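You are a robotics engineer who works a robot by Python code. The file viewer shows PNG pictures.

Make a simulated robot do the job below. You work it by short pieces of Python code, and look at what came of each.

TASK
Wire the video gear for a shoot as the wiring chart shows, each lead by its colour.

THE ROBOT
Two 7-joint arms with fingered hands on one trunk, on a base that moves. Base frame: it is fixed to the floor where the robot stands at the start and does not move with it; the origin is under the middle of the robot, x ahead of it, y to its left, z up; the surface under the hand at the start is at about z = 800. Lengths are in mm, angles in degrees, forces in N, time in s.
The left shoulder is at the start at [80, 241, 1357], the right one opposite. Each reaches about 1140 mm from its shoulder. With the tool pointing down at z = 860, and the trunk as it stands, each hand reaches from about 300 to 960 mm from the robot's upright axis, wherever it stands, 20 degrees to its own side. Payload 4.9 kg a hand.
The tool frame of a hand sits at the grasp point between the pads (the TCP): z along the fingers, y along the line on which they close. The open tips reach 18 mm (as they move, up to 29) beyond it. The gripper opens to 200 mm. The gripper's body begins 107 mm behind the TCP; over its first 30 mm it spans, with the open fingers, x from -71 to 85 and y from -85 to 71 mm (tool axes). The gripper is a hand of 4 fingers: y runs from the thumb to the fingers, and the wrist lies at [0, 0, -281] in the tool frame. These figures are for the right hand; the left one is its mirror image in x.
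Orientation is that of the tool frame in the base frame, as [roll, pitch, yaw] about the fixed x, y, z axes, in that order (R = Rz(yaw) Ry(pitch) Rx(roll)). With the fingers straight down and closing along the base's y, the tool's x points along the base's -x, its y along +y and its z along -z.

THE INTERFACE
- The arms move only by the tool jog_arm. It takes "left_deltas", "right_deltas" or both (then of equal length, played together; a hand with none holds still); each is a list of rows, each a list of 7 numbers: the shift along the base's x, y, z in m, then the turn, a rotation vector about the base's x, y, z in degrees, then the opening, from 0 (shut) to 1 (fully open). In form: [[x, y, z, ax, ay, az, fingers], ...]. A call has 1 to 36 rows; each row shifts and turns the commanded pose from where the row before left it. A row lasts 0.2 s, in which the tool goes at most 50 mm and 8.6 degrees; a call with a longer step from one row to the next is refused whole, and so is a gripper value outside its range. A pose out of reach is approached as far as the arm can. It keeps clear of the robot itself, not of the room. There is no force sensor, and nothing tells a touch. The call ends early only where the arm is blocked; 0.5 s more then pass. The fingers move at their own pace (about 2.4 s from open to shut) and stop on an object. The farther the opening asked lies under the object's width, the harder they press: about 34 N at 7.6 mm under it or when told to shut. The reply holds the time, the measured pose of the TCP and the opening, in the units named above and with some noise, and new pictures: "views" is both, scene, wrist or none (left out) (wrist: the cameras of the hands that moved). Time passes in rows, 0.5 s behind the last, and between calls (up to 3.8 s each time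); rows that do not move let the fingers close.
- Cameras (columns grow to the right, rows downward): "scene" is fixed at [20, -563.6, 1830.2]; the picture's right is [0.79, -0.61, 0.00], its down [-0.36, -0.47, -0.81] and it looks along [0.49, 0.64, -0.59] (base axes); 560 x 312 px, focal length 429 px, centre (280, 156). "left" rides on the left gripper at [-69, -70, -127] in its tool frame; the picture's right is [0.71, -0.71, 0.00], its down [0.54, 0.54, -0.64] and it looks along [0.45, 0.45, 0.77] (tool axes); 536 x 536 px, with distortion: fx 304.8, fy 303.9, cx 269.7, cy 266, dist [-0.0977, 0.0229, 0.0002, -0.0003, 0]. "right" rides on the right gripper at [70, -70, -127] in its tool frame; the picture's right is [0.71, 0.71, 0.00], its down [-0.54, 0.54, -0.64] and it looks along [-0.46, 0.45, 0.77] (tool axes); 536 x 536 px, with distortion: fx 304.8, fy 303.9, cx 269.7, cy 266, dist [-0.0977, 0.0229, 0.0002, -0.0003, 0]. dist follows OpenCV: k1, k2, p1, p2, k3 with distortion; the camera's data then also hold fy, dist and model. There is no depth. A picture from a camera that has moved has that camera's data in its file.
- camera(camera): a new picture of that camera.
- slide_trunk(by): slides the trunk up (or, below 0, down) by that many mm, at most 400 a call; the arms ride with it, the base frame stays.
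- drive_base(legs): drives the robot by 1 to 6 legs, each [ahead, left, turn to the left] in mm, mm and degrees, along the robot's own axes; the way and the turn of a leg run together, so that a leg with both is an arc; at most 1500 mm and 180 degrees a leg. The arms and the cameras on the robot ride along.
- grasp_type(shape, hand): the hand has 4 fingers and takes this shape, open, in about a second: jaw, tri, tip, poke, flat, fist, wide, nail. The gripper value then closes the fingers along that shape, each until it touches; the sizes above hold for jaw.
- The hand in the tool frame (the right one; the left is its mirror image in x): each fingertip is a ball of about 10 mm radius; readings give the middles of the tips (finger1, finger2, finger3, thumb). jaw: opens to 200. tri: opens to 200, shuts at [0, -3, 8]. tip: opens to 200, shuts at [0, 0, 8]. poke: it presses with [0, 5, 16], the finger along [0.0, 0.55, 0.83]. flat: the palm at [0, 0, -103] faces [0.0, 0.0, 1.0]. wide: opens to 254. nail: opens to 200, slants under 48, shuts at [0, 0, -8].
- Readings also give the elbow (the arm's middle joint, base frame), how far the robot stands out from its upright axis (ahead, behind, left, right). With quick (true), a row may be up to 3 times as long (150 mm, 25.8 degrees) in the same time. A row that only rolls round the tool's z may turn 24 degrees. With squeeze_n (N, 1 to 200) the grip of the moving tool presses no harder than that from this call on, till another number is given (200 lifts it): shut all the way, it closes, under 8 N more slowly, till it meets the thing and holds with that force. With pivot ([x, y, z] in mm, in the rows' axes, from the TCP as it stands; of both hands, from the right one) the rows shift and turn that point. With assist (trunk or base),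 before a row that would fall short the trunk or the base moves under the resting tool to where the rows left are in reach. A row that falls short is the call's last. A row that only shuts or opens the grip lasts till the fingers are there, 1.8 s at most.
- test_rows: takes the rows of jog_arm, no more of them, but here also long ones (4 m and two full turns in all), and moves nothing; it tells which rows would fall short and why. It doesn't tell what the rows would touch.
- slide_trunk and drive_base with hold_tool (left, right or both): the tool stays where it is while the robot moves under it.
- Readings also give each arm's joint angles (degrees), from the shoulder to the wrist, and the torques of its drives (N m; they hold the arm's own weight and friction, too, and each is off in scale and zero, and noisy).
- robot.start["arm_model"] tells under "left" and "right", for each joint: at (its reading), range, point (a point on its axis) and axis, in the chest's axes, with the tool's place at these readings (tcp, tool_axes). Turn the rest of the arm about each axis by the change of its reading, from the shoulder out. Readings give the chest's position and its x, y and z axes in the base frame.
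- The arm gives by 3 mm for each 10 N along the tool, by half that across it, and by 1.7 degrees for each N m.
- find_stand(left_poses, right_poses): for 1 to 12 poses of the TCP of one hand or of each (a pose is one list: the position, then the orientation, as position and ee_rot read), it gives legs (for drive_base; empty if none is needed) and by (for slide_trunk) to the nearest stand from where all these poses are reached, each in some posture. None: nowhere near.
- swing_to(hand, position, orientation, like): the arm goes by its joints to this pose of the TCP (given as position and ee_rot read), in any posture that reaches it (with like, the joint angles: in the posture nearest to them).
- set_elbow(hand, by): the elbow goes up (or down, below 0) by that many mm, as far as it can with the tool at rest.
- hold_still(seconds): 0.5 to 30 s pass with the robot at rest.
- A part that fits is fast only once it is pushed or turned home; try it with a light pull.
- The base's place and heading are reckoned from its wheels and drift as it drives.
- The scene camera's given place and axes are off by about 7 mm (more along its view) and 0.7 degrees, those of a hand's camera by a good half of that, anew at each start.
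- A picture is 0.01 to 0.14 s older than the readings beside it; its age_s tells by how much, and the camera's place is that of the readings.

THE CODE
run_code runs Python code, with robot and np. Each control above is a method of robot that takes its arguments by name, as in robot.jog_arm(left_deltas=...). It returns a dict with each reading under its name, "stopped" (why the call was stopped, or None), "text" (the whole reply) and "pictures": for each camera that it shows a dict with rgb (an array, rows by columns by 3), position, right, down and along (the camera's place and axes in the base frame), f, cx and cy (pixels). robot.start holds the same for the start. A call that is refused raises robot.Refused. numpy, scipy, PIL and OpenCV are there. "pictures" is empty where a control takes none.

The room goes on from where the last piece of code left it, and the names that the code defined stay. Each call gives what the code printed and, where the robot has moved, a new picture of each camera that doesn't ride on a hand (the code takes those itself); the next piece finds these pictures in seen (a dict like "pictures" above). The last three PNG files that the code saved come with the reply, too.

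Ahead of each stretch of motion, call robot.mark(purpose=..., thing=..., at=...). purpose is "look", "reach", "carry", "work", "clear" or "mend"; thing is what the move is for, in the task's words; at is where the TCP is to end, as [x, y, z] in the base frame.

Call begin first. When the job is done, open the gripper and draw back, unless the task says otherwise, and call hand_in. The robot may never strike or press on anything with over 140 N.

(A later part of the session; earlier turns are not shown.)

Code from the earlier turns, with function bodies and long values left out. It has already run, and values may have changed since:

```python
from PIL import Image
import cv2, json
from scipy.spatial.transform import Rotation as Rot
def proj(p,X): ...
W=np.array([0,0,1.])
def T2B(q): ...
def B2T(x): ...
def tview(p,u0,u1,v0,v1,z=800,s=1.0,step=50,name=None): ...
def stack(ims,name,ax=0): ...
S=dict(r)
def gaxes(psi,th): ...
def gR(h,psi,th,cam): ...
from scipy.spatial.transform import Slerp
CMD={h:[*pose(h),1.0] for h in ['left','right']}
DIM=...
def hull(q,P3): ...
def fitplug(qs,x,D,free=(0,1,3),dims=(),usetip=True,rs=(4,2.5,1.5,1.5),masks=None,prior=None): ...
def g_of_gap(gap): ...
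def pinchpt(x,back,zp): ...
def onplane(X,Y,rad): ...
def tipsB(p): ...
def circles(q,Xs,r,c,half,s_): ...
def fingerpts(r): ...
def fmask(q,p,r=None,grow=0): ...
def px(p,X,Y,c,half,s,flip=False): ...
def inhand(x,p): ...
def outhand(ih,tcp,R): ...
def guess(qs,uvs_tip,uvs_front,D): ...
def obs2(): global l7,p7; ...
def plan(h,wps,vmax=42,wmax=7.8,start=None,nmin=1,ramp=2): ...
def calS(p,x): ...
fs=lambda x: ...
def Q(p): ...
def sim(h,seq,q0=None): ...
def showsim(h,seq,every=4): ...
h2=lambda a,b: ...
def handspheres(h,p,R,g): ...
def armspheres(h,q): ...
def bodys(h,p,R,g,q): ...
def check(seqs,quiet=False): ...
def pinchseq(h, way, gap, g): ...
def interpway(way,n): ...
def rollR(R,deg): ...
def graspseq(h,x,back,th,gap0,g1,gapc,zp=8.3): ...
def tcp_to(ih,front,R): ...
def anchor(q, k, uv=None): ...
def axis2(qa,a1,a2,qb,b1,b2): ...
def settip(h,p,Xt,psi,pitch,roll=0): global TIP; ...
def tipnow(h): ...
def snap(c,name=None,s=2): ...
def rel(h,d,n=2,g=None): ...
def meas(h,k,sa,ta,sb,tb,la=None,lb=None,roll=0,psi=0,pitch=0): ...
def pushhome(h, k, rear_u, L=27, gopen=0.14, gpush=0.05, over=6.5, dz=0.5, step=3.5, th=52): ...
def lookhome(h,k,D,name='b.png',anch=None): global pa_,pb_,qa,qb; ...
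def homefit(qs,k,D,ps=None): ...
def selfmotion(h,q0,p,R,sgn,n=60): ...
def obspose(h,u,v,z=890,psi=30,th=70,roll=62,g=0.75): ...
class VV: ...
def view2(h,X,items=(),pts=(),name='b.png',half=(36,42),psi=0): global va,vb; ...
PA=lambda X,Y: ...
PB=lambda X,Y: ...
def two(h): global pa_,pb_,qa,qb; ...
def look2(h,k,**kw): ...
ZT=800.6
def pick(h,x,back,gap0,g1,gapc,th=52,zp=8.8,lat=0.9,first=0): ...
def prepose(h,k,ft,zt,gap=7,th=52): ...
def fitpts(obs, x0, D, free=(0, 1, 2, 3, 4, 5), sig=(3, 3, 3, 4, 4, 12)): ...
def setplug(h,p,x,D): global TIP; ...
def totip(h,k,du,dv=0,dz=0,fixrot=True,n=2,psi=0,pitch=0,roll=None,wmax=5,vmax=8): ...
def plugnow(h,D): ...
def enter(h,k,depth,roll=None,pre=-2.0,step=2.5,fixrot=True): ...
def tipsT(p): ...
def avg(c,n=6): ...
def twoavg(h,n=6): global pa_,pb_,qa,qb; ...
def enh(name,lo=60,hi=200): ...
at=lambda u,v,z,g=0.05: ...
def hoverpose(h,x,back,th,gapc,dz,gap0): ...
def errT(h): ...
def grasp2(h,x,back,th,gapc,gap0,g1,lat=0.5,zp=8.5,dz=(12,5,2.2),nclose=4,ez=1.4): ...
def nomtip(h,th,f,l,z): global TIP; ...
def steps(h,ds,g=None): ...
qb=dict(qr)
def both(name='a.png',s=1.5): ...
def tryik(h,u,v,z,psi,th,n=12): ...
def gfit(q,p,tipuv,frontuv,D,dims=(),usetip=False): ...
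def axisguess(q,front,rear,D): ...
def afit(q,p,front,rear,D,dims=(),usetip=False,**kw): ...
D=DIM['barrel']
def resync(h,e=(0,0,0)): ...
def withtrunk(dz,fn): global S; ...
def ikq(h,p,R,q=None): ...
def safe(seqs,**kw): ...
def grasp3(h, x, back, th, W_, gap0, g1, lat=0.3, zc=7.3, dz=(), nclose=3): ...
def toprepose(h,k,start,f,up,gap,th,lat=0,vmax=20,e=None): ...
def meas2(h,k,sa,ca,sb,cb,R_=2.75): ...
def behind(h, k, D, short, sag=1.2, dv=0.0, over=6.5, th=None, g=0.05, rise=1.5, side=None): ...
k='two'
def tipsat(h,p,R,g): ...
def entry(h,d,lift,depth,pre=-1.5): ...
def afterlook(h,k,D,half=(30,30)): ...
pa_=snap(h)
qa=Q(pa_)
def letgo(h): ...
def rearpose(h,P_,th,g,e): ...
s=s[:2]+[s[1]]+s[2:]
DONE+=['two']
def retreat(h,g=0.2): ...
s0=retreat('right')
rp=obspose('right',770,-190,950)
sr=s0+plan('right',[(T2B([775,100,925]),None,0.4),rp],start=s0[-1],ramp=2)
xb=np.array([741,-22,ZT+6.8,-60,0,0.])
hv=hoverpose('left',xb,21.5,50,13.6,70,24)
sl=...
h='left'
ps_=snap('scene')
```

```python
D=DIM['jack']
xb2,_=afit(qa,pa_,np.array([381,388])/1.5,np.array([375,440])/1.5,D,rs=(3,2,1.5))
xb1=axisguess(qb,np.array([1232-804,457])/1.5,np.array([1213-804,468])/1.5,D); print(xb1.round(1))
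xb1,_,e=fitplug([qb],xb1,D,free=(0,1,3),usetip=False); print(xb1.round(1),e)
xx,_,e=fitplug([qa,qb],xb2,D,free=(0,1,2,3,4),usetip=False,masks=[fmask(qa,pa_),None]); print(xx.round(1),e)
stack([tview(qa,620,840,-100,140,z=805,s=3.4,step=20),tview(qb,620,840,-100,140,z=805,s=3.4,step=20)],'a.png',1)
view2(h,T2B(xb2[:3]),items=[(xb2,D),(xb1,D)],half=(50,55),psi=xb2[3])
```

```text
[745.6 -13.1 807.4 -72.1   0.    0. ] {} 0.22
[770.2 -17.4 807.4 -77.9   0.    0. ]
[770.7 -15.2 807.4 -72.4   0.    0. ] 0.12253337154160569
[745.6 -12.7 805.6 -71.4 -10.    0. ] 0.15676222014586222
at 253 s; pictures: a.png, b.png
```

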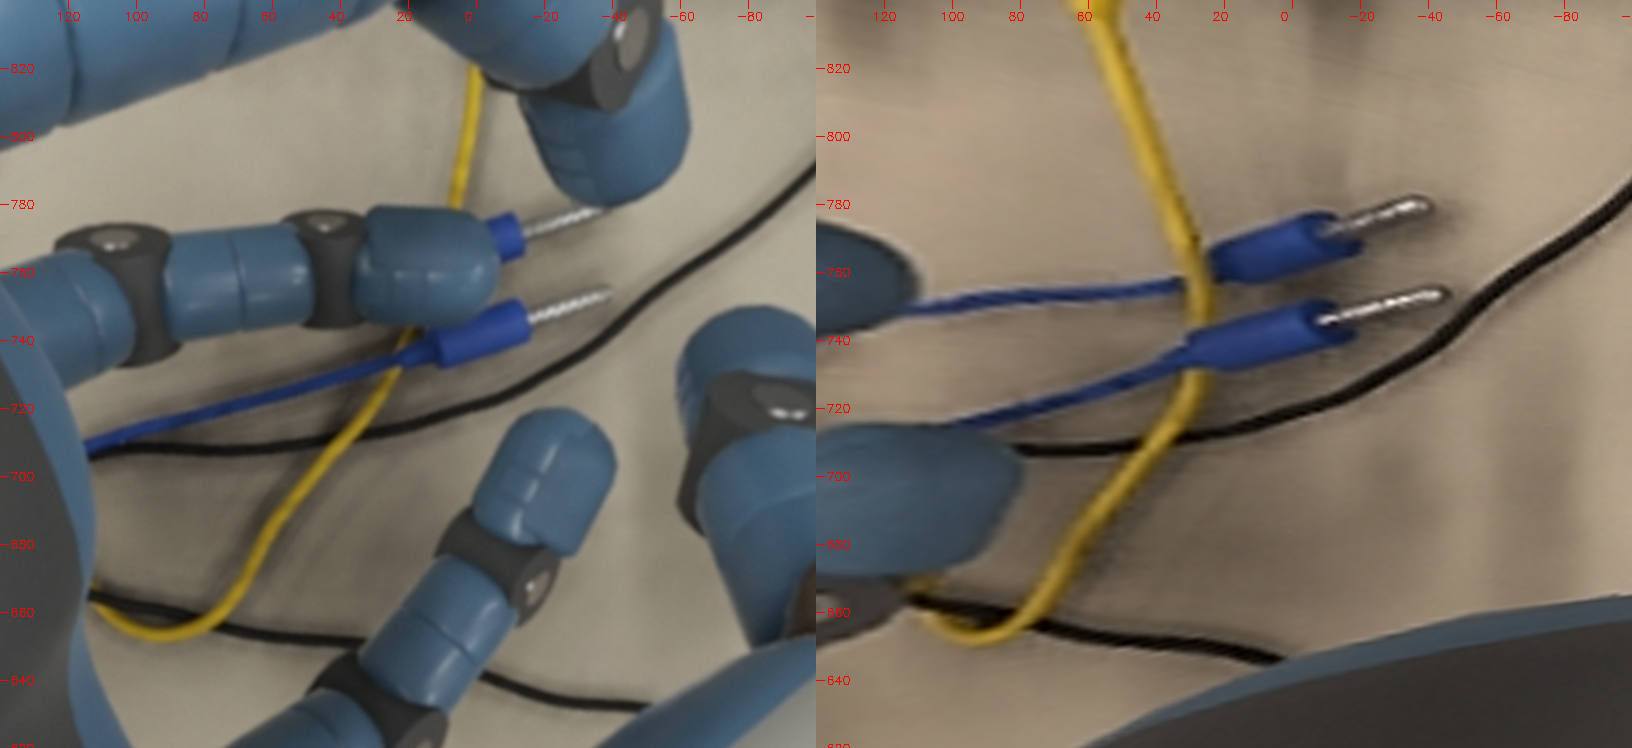

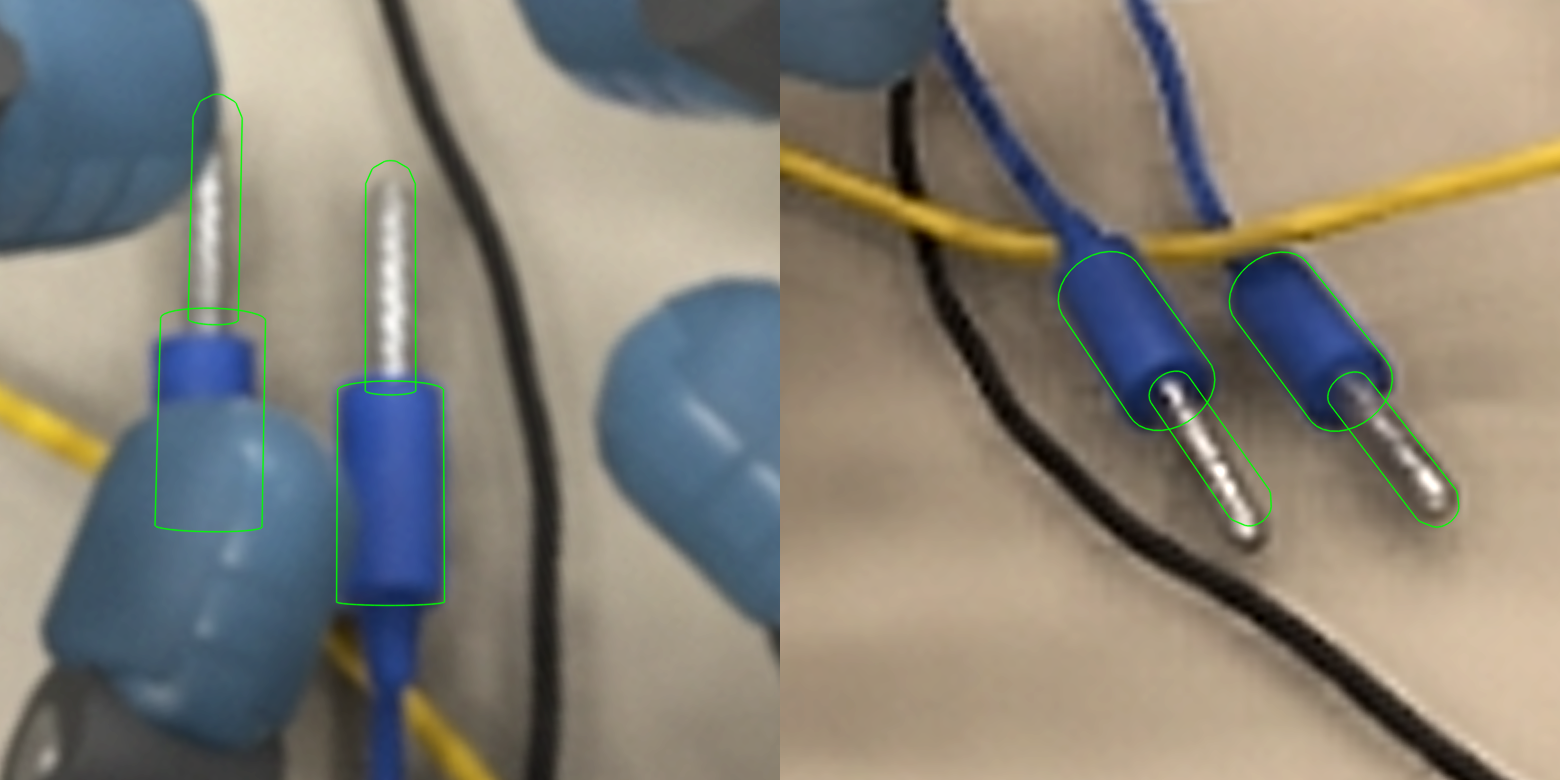

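```python
x=np.array([745.6,-12.9,ZT+6.8,-72,0,0.]); f=gaxes(x[3],0)[0]
sg_=grasp3(h,x,22.5,48,13.6,19,0.045,lat=0,zc=10,dz=(2.0,),nclose=4)
g0=sg_[0][2]; p0,R0,_=sg_[0]
s=plan(h,[(p0-f*12+W*22,R0,g0)],vmax=24,ramp=1)+[(p0-f*12+W*9,R0,g0),(p0-f*12+W*2,R0,g0),(p0-f*6+W*1,R0,g0)]+sg_
robot.mark(purpose='reach',thing='blue lead plug',at=s[-1][0].tolist())
r=safe({h:s},squeeze_n=200); print(S['left_fingertips'])
two(h); print(tipsT(pa_).round(1).tolist()); view2(h,T2B(x[:3])+W*8,half=(45,50),psi=x[3])
```

```text
10 rows {'table': (2.0, ('left', 'tip', 5))}
left T [739.3   2.5 831.2] err [-1.9  0.   0.8] rerr [ 0.06 -0.22 -0.04] gap 14.5 q [-20.2, 19.0, 34.3, 101.1, 36.4, -100.5, 70.9] elbowT [286. 155. 874.] t 255.3 stop None
[[-7.5, 1.1, 2.8], [-3.8, 13.6, 7.7], [12.5, -4.1, 5.0], [-0.1, -9.7, 5.0]]
[[746.7, -0.5, 832.7], [751.4, 5.3, 820.9], [728.1, -0.9, 823.4], [735.4, -7.5, 833.0]]
at 255 s; pictures: scene, b.png
```

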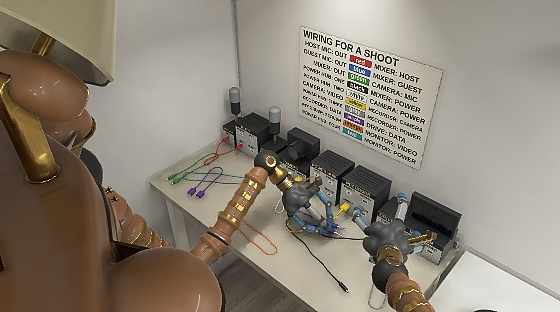

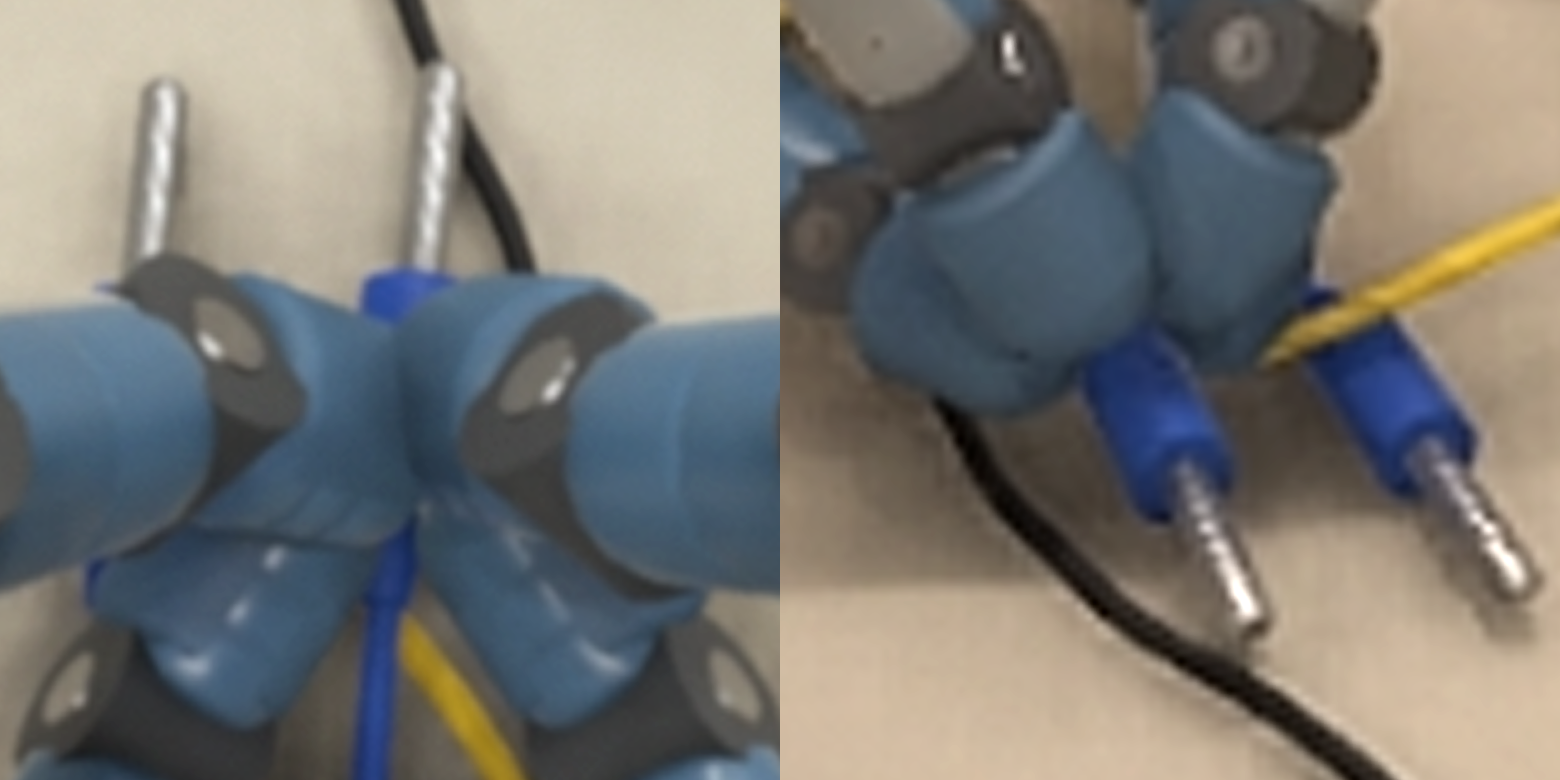

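```python
c=CMD[h]
s=[(c[0]+f*3+W*0.5,c[1],g0),(c[0]+f*6+W*0.5,c[1],g0)]
robot.mark(purpose='mend',thing='blue lead plug',at=s[-1][0].tolist())
r=safe({h:s}); two(h); print(tipsT(pa_).round(1).tolist())
x,_,e=fitplug([qa,qb],np.r_[B2T(T2B(x[:3])+f*9)[:2],807,-74,-3,0],D,free=(0,1,2,3,4),usetip=False,masks=[fmask(qa,pa_),fmask(qb,pa_)],rs=(6,4,2.5,1.5)); print(x.round(1),e)
view2(h,T2B(x[:3]),items=[(x,D)],half=(45,50),psi=-72)
```

```text
2 rows {'table': (0.5, ('left', 'tip', 0))}
left T [742.   -2.4 831.7] err [-1.   0.8  0.8] rerr [ 0.06 -0.22 -0.04] gap 35.3 q [-20.4, 19.4, 34.1, 100.7, 36.1, -100.1, 71.1] elbowT [292. 154. 874.] t 256.2 stop None
[[765.1, -14.7, 840.0], [758.2, 10.0, 813.7], [721.2, -1.0, 812.3], [729.8, -26.1, 840.3]]
[749.1 -24.  803.8 -80.1  -4.    0. ] 0.19063902648153963
at 257 s; pictures: scene, b.png
```

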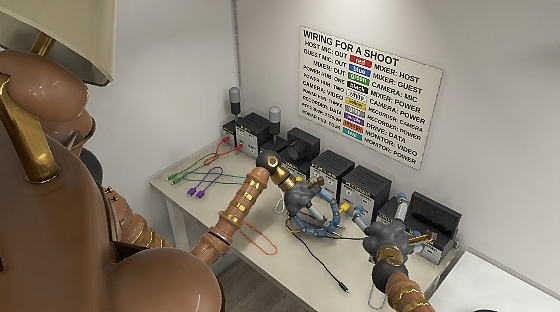

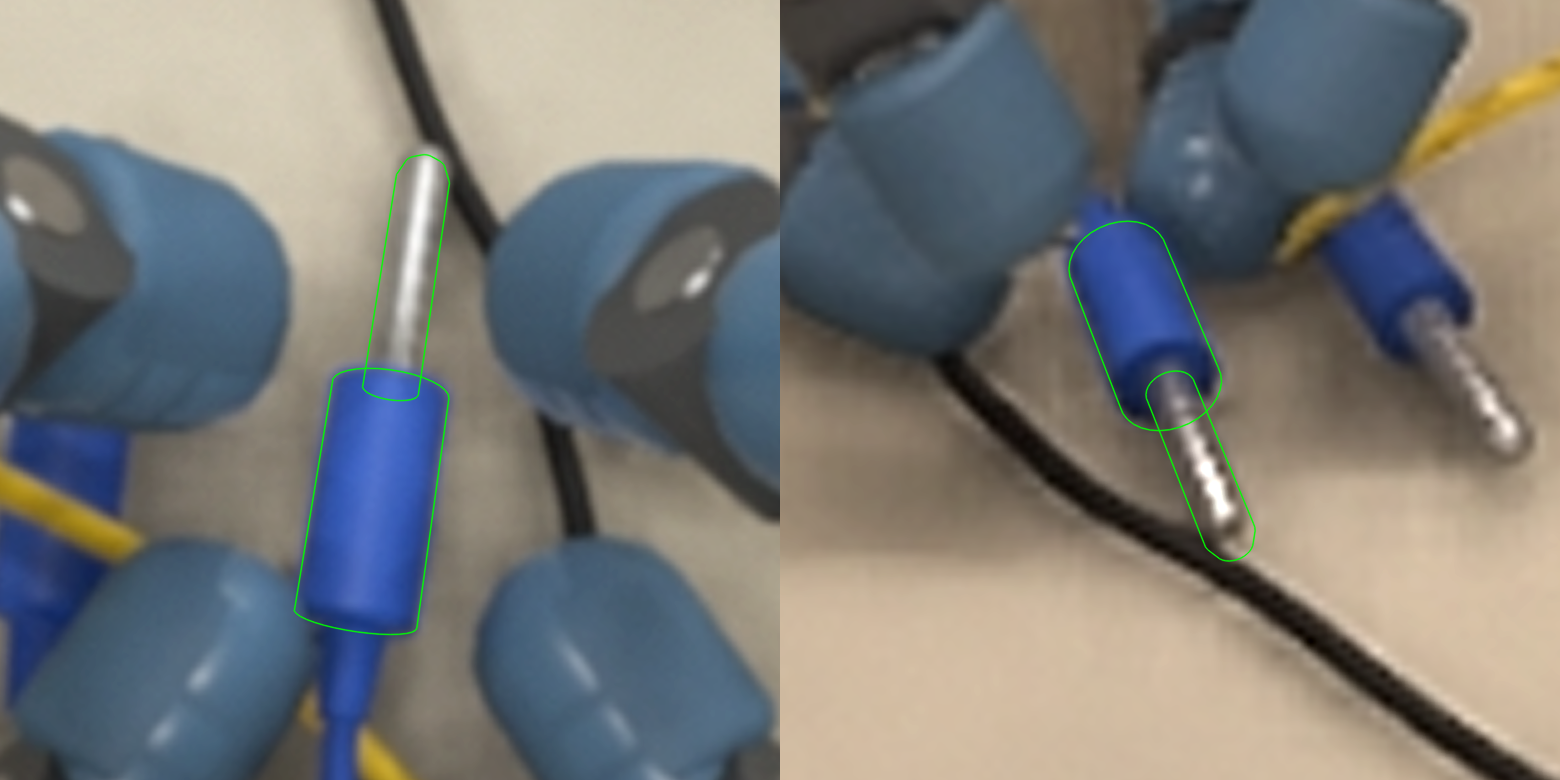

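```python
x,_=afit(qa,pa_,PA(391,380),PA(357,620),D,rs=(3,2,1.5))
xx=x.copy(); xx[3]=x[3]+1.5
s=grasp3(h,xx,18.5,48,13.6,19,0.045,lat=0,zc=9,dz=(2.5,1.5),nclose=4)
s[0]=((s[0][0]+CMD[h][0])/2,Slerp([0,1],Rot.from_matrix([CMD[h][1],s[0][1]]))(0.5).as_matrix(),s[0][2])
r=safe({h:s},squeeze_n=200); print(S['left_fingertips'])
two(h); print(tipsT(pa_).round(1).tolist()); view2(h,T2B(x[:3])+W*8,half=(45,50),psi=x[3])
```

```text
[748.8 -23.3 807.4 -80.5   0.    0. ] {} 0.21
6 rows {'table': (-2.3, ('left', 'tip', 1))}
left T [746.  -10.5 827.2] err [-1.3  0.6  0.5] rerr [ 0.27 -0.11  0.28] gap 13.5 q [-18.2, 22.6, 32.7, 95.6, 36.5, -103.5, 65.0] elbowT [311. 150. 888.] t 258.3 stop None
[[-10.3, -0.3, 4.6], [-2.5, 14.1, 6.2], [14.4, -3.3, 7.7], [-0.1, -12.6, 6.5]]
[[754.6, -17.4, 829.7], [757.4, -7.3, 817.0], [733.8, -13.4, 816.2], [739.4, -22.9, 829.5]]
at 258 s; pictures: scene, b.png
```

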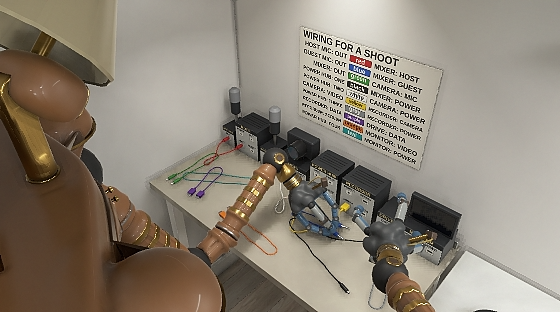

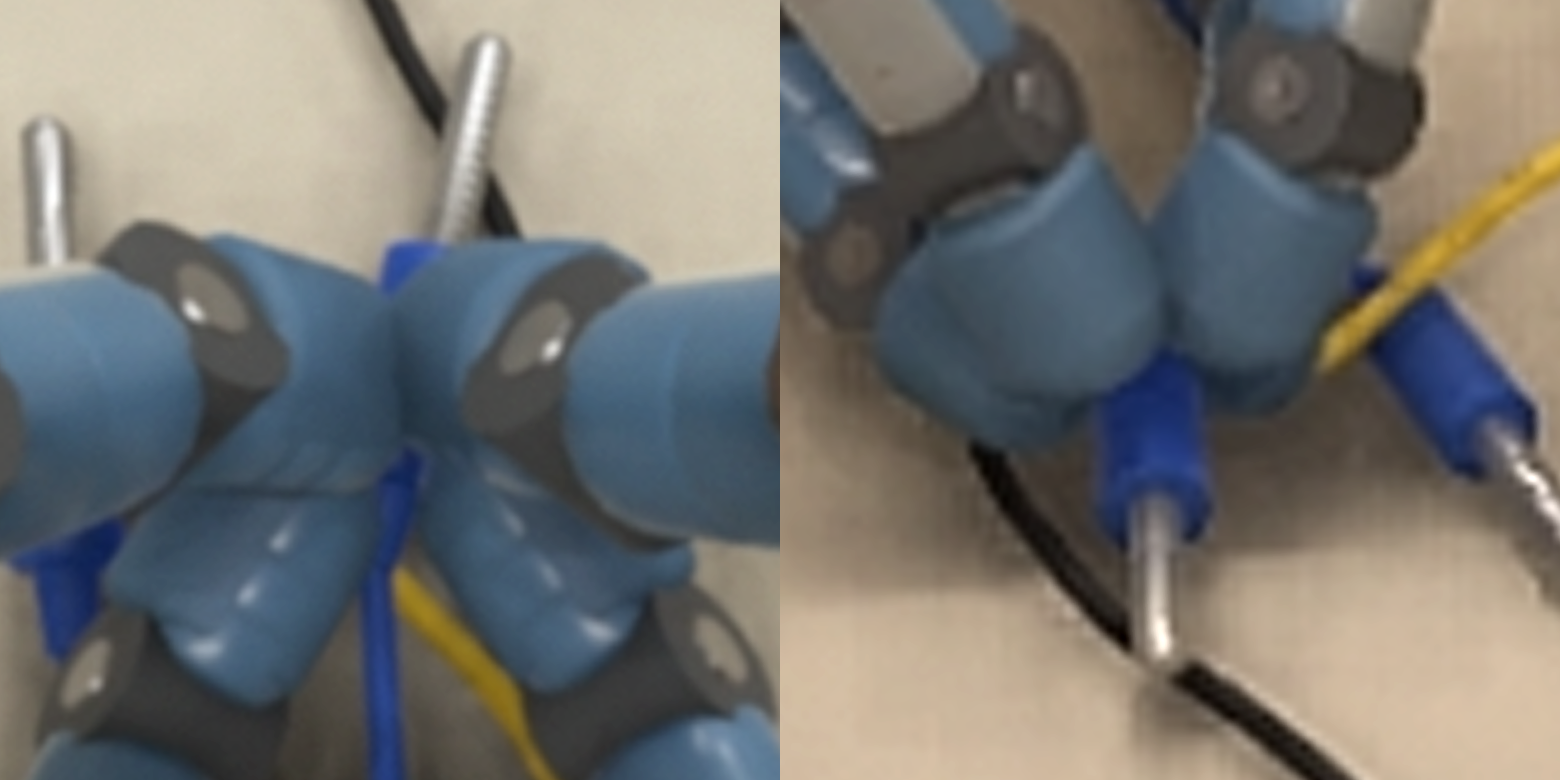

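```python
c=CMD[h]; f=gaxes(x[3],0)[0]; g0=g_of_gap(21)
s=[(c[0]+W*6,c[1],g0),(c[0]+f*3+W*16,c[1],g0),(c[0]+f*12+W*20,c[1],g0)]
r=safe({h:s}); two(h)
x,_=afit(qa,pa_,proj(qa,T2B(x[:3])+f*14),proj(qa,T2B(x[:3])-f*13),D,rs=(7,5,3,2,1.5))
view2(h,T2B(x[:3]),items=[(x,D)],half=(45,50),psi=-79)
```

```text
3 rows {'table': (1.5, ('left', 'tip', 0))}
left T [748.3 -22.3 848.6] err [-0.9  0.7  1.9] rerr [ 0.35 -0.15  0.34] gap 37.4 q [-18.7, 23.9, 32.1, 96.8, 36.0, -104.7, 67.2] elbowT [318. 140. 892.] t 259.3 stop None
[ 742.7  -35.1  807.4 -101.     0.     0. ] {} 0.3
at 259 s; pictures: scene, b.png
```

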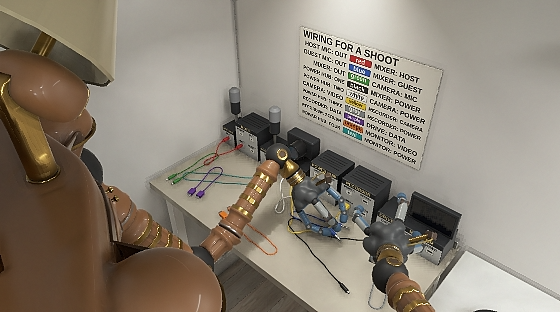

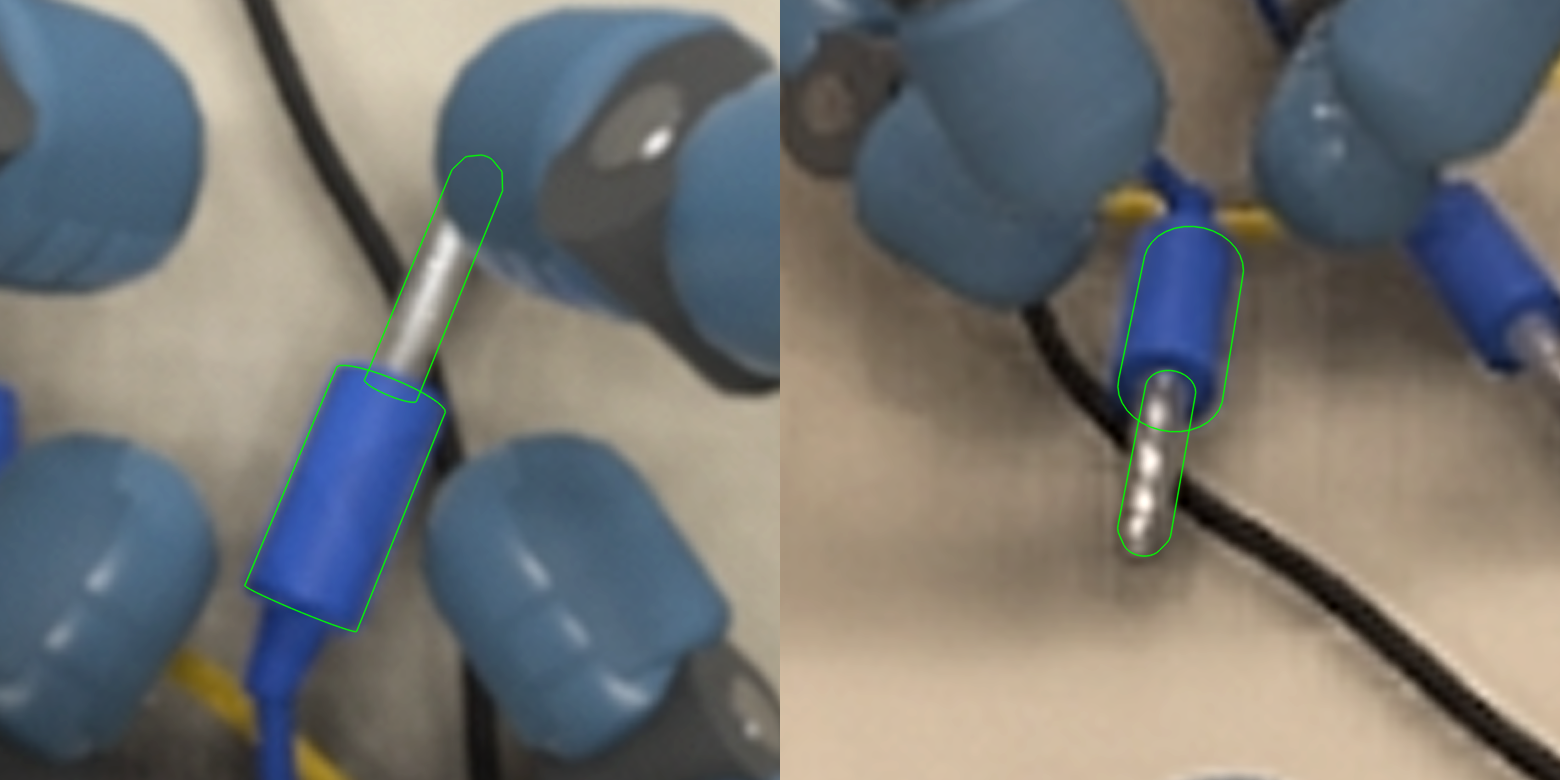

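```python
xx=x.copy(); P_=pinchpt(x,19,0); xx[3]=-96; xx[:2]=B2T(P_+19*gaxes(-96,0)[0])[:2]
s=grasp3(h,xx,19,47,13.6,21,0.045,lat=0,zc=8.5,dz=(19,17,8,3,1.5),nclose=4)
s[0]=((s[0][0]+CMD[h][0])/2,Slerp([0,1],Rot.from_matrix([CMD[h][1],s[0][1]]))(0.42).as_matrix(),s[0][2])
s[1]=(s[1][0],Slerp([0,1],Rot.from_matrix([CMD[h][1],s[1][1]]))(0.84).as_matrix(),s[1][2])
robot.mark(purpose='reach',thing='blue lead plug',at=s[-1][0].tolist())
r=safe({h:s},squeeze_n=200); print(S['left_fingertips'])
two(h); print(tipsT(pa_).round(1).tolist()); view2(h,T2B(x[:3])+W*8,half=(45,50),psi=-96)
```

```text
9 rows {'table': (-4.6, ('left', 'tip', 4))}
left T [745.3 -24.1 825.2] err [-1.3 -1.4  0.3] rerr [ 0.01 -0.09  0.03] gap 12.3 q [-12.7, 29.9, 27.8, 83.8, 36.4, -112.7, 51.4] elbowT [361. 144. 916.] t 261.6 stop None
[[-9.0, -0.1, 5.5], [-4.1, 13.0, 7.3], [13.6, -3.7, 6.2], [0.5, -10.0, 5.0]]
[[750.7, -33.1, 826.2], [757.2, -26.4, 815.6], [733.1, -22.6, 815.8], [737.0, -31.5, 826.7]]
at 262 s; pictures: scene, b.png
```

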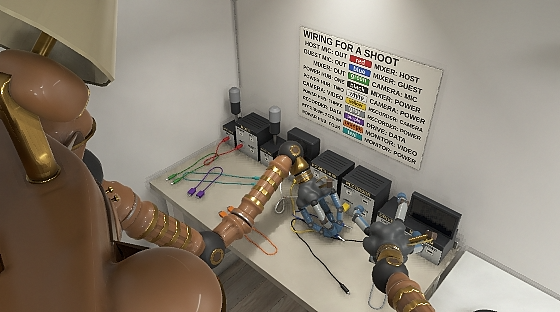

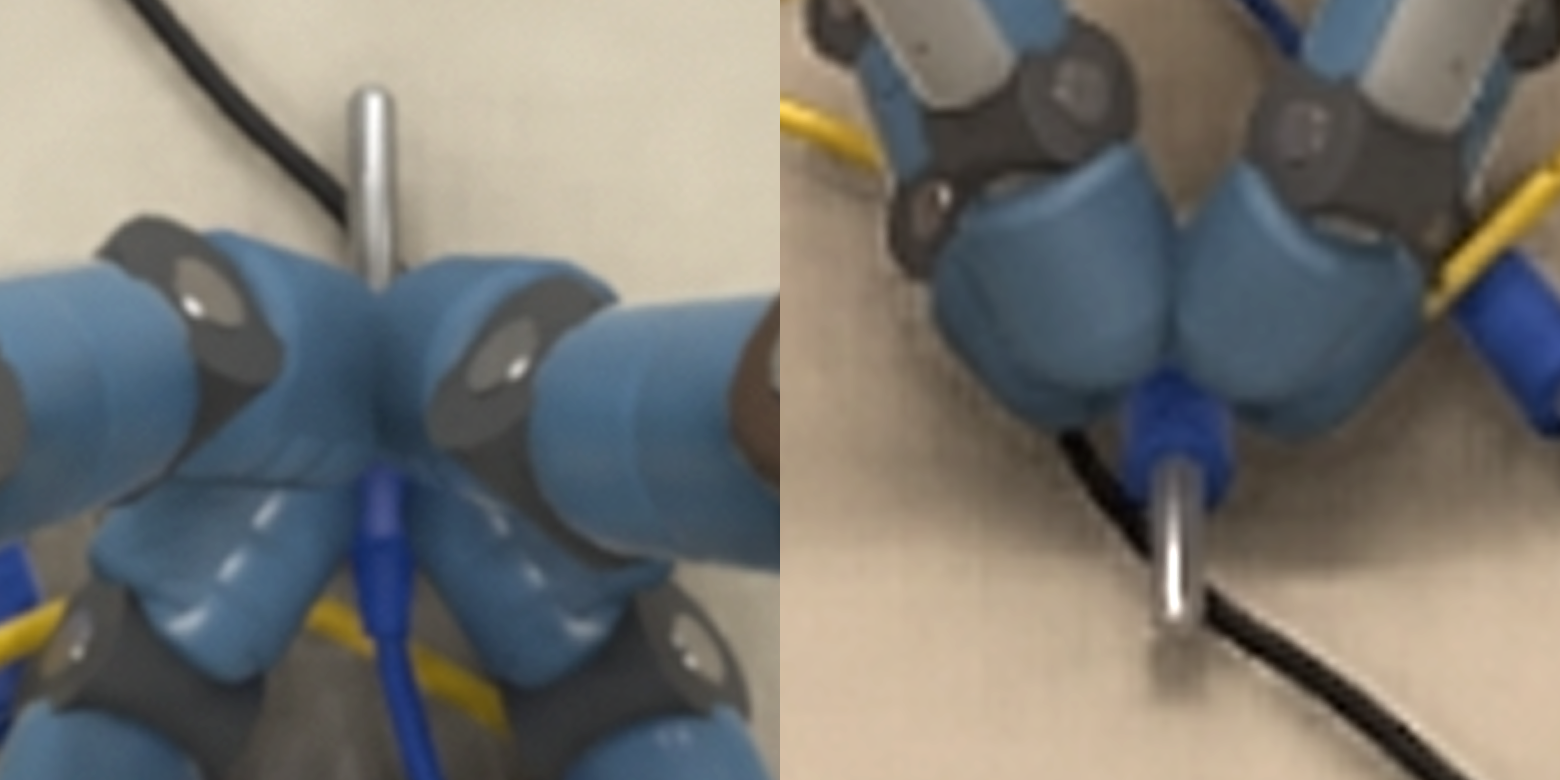

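```python
c=CMD[h]; f=gaxes(-96,0)[0]; g0=g_of_gap(19)
s=[(c[0]+W*4+f*1,c[1],g0),(c[0]+W*7+f*5,c[1],g0),(c[0]+W*4+f*7,c[1],g0)]
r=safe({h:s}); pa_=snap(h); qa=Q(pa_)
x,_=afit(qa,pa_,proj(qa,T2B(x[:3])+f*6),proj(qa,T2B(x[:3])-f*21),D,rs=(6,4,2.5,1.5))
def sinkgrasp(h,x,back,th,W_,gap0,g1,lat=0.0,dz=(),sink=5.5,zc=8.5):
    s=grasp3(h,x,back,th,W_,gap0,g1,lat=lat,zc=zc,dz=dz,nclose=1); p,R,_=s[-1]; g0=g_of_gap(gap0)
    return s[:-1]+[(p+W*0.5,R,g0),(p-W*sink*0.6,R,g1),(p-W*sink,R,g1),(p-W*(sink+0.1),R,g1),(p-W*(sink+0.2),R,g1)]
xx=x.copy(); xx[3]=max(x[3],-96)
s=sinkgrasp(h,xx,20,47,13.6,19,0.045)
r=safe({h:s},squeeze_n=200); print(S['left_fingertips'])
two(h); print(tipsT(pa_).round(1).tolist()); view2(h,T2B(x[:3])+W*3,half=(45,50),psi=-96)
```

```text
3 rows {'table': (-1.4, ('left', 'tip', 0))}
left T [743.4 -29.8 830.9] err [-2.5 -0.1  2. ] rerr [ 0.14 -0.2   0.13] gap 36.6 q [-13.4, 29.9, 27.7, 84.4, 36.5, -112.7, 52.4] elbowT [362. 142. 916.] t 262.7 stop None
[739.6 -42.6 807.4 -99.2   0.    0. ] {} 0.46
5 rows {'table': (-4.9, ('left', 'tip', 0))}
left T [742.2 -27.6 822.8] err [-1.4  0.5  3.6] rerr [ 0.01 -0.22  0.08] gap 12.2 q [-13.3, 29.3, 27.7, 84.1, 36.5, -111.9, 51.6] elbowT [358. 144. 915.] t 264.2 stop None
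[[-9.5, -0.3, 3.8], [-6.9, 15.2, 6.2], [11.9, -3.1, 7.4], [-0.3, -10.9, 6.3]]
[[747.9, -35.8, 825.3], [757.7, -29.8, 814.3], [731.6, -27.7, 813.2], [733.7, -36.8, 824.3]]
at 264 s; pictures: scene, b.png
```

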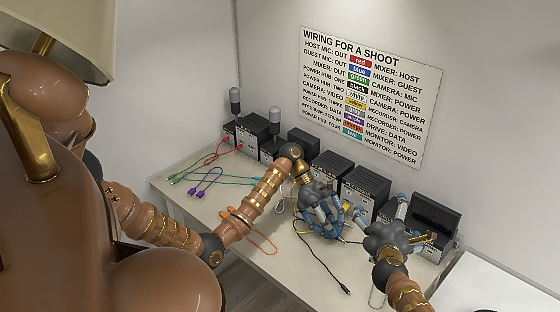

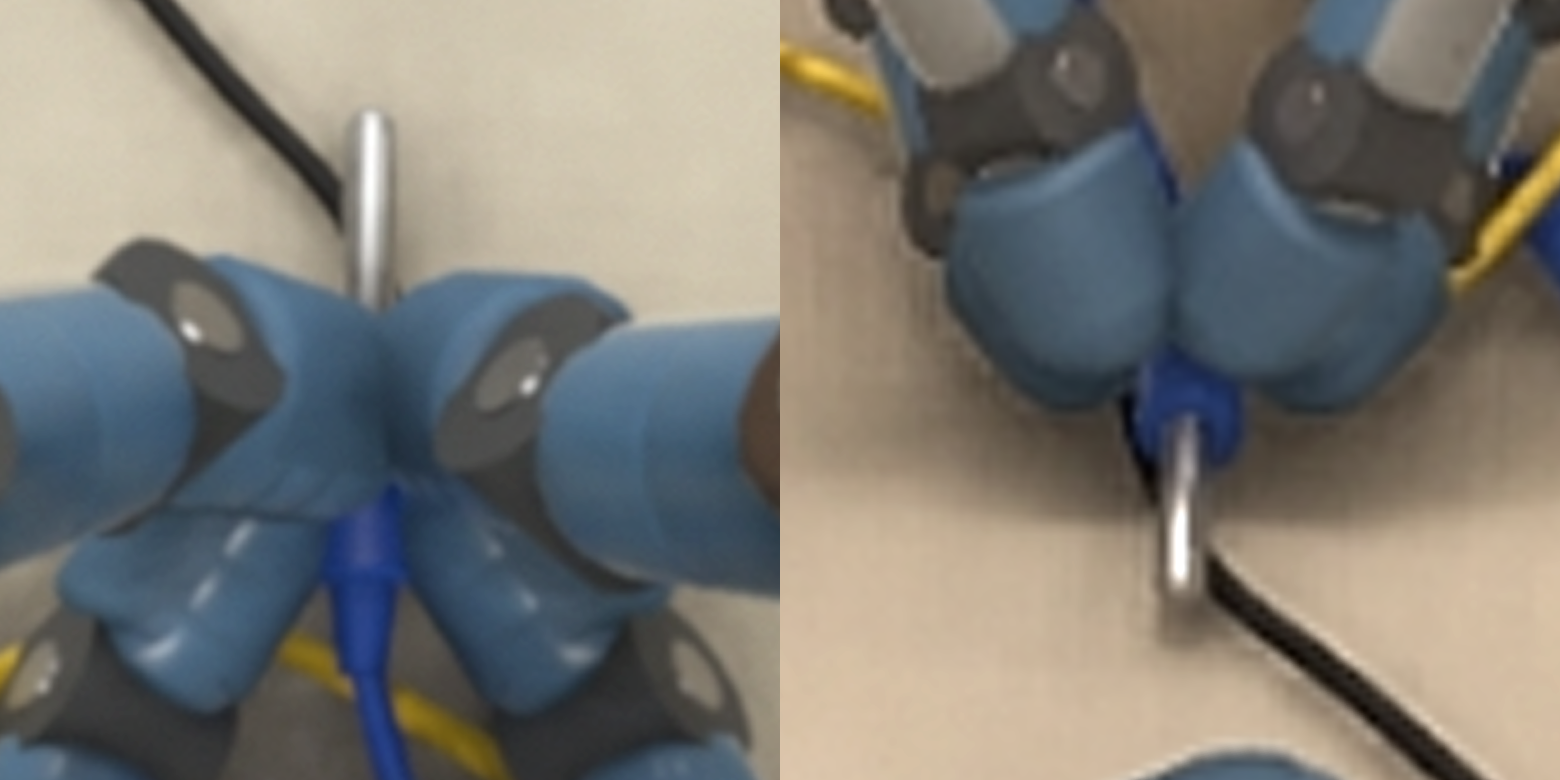

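```python
c=CMD[h]
s=plan(h,[(c[0]+W*30+T2B([0,4,0]),gR(h,-94,48,'top'),None),(T2B([725,110,925]),gR(h,-68,58,'top'),None),(T2B([730,270,1040]),gR(h,-35,78,'top'),None)],vmax=30,ramp=3)
robot.mark(purpose='carry',thing='blue lead plug to GUEST MIC: OUT',at=s[-1][0].tolist())
r=safe({h:s}); print(S['left_fingertips'])
two(h); both()
ps_=snap('scene'); Image.fromarray(cv2.resize(ps_['rgb'][90:270,140:470],None,fx=4.5,fy=4.5,interpolation=cv2.INTER_CUBIC)).save('s.png')
```

```text
15 rows {'table': (5.3, ('left', 'tip', 0))}
left T [ 729.9  269.1 1043.1] err [-0.1 -0.9  3.1] rerr [ 0.03  0.25 -0.07] gap 10.9 q [-14.3, 14.1, 58.2, 125.5, 57.7, -90.2, 88.0] elbowT [254. 203. 857.] t 268.7 stop None
[[-10.6, 0.0, 4.1], [-6.0, 15.4, 6.6], [12.8, -3.3, 6.2], [-0.3, -10.9, 6.0]]
at 270 s; pictures: scene, a.png, s.png
```

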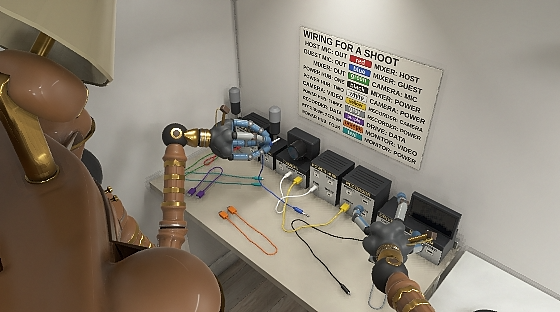

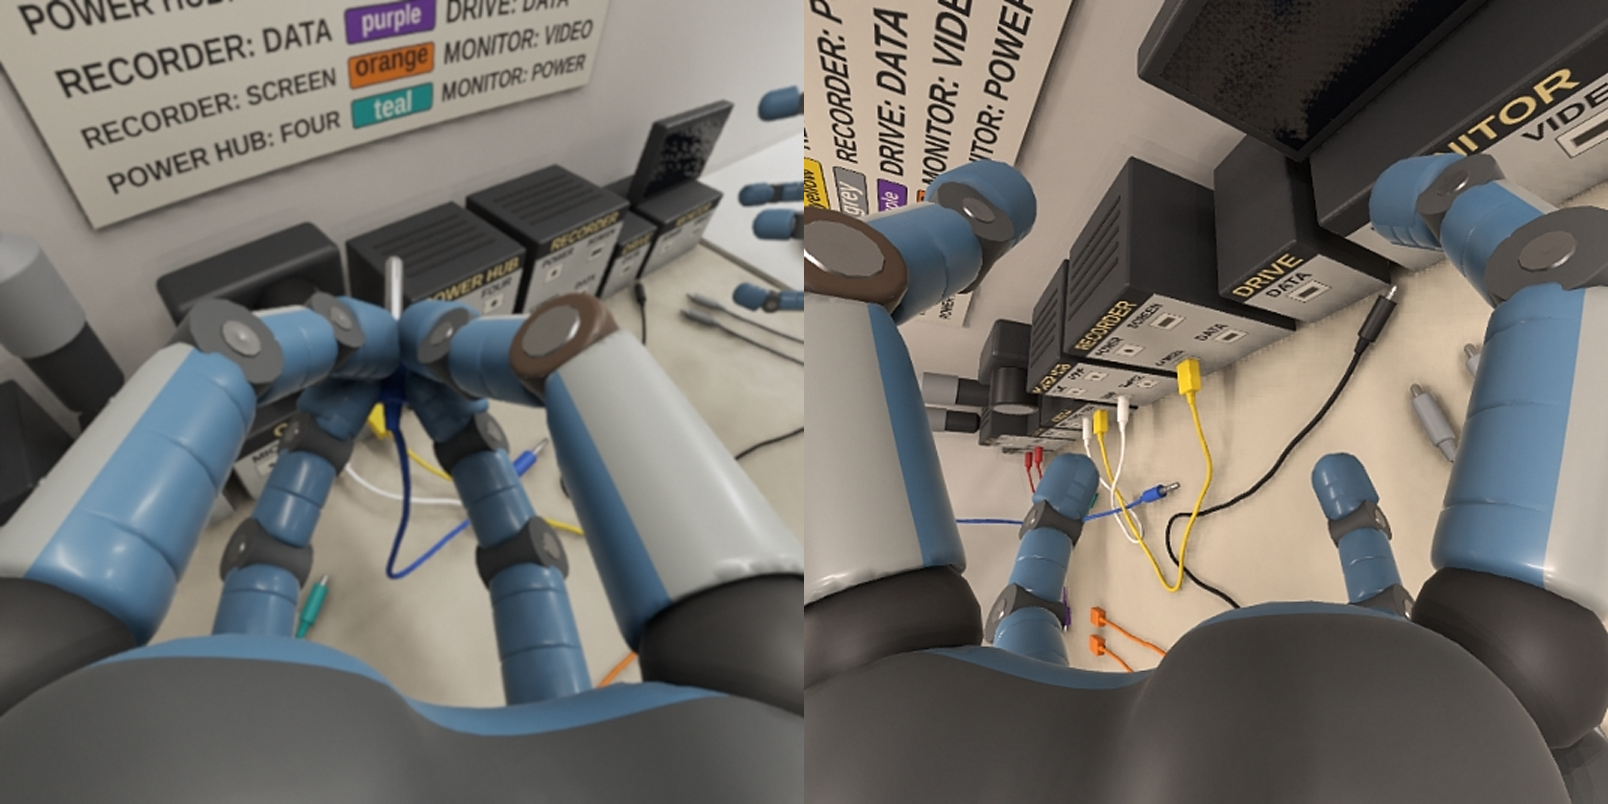

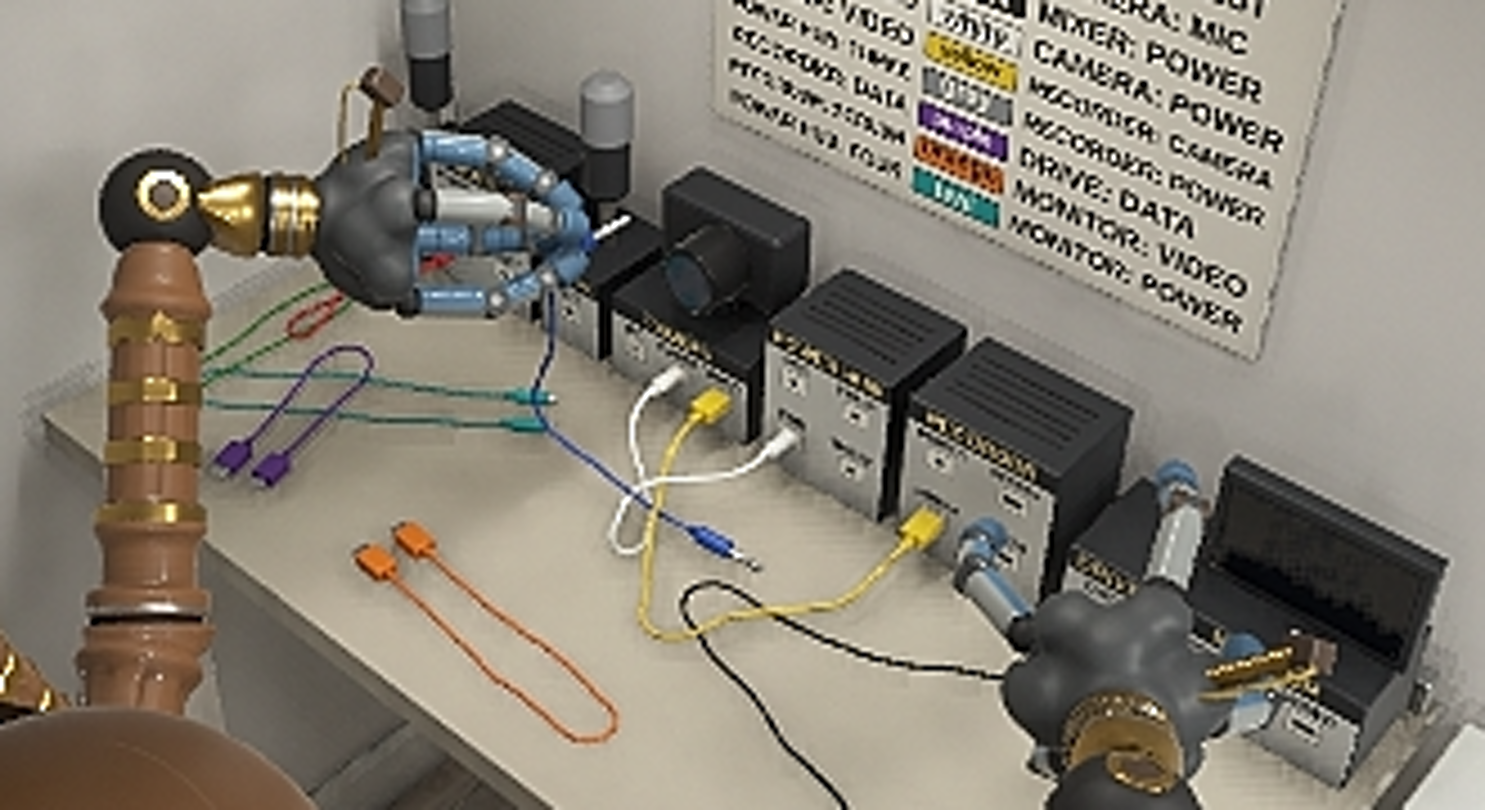

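```python
s=plan(h,[(T2B([705,390,1125]),gR(h,-18,85,'top'),None),(T2B([680,490,1125]),gR(h,-8,85,'top'),None)],vmax=26,ramp=3)
check({h:s})
r=safe({h:s}); print(S['left_fingertips'])
two(h); both()
ps_=snap('scene'); Image.fromarray(cv2.resize(ps_['rgb'][90:270,140:470],None,fx=4.5,fy=4.5,interpolation=cv2.INTER_CUBIC)).save('s.png')
```

```text
check 12 rows ikerr 0.3 {'wall': (89.0, ('left', 'wrist', 11)), 'back': (242.5, ('left', 'tip', 0)), 'table': (200.2, ('left', 'pip', 0)), 'dev': (134.6, ('left', 'lens', 'tip', 0)), 'arms': (362.1, ('tip', 'tip', 0))} {'left': [0.0, 22.0, 65.0, 130.0, 53.0, -89.0, 91.0]}
12 rows {}
left T [ 678.   490.6 1126. ] err [-2.   0.6  1. ] rerr [0.07 0.24 0.23] gap 10.3 q [0.9, 21.9, 64.9, 130.8, 53.1, -89.9, 91.8] elbowT [305. 234. 879.] t 272.5 stop None
[[-13.7, -0.1, 7.5], [-2.2, 15.8, 8.7], [16.5, -2.4, 8.6], [0.2, -14.4, 8.0]]
at 273 s; pictures: scene, a.png, s.png
```

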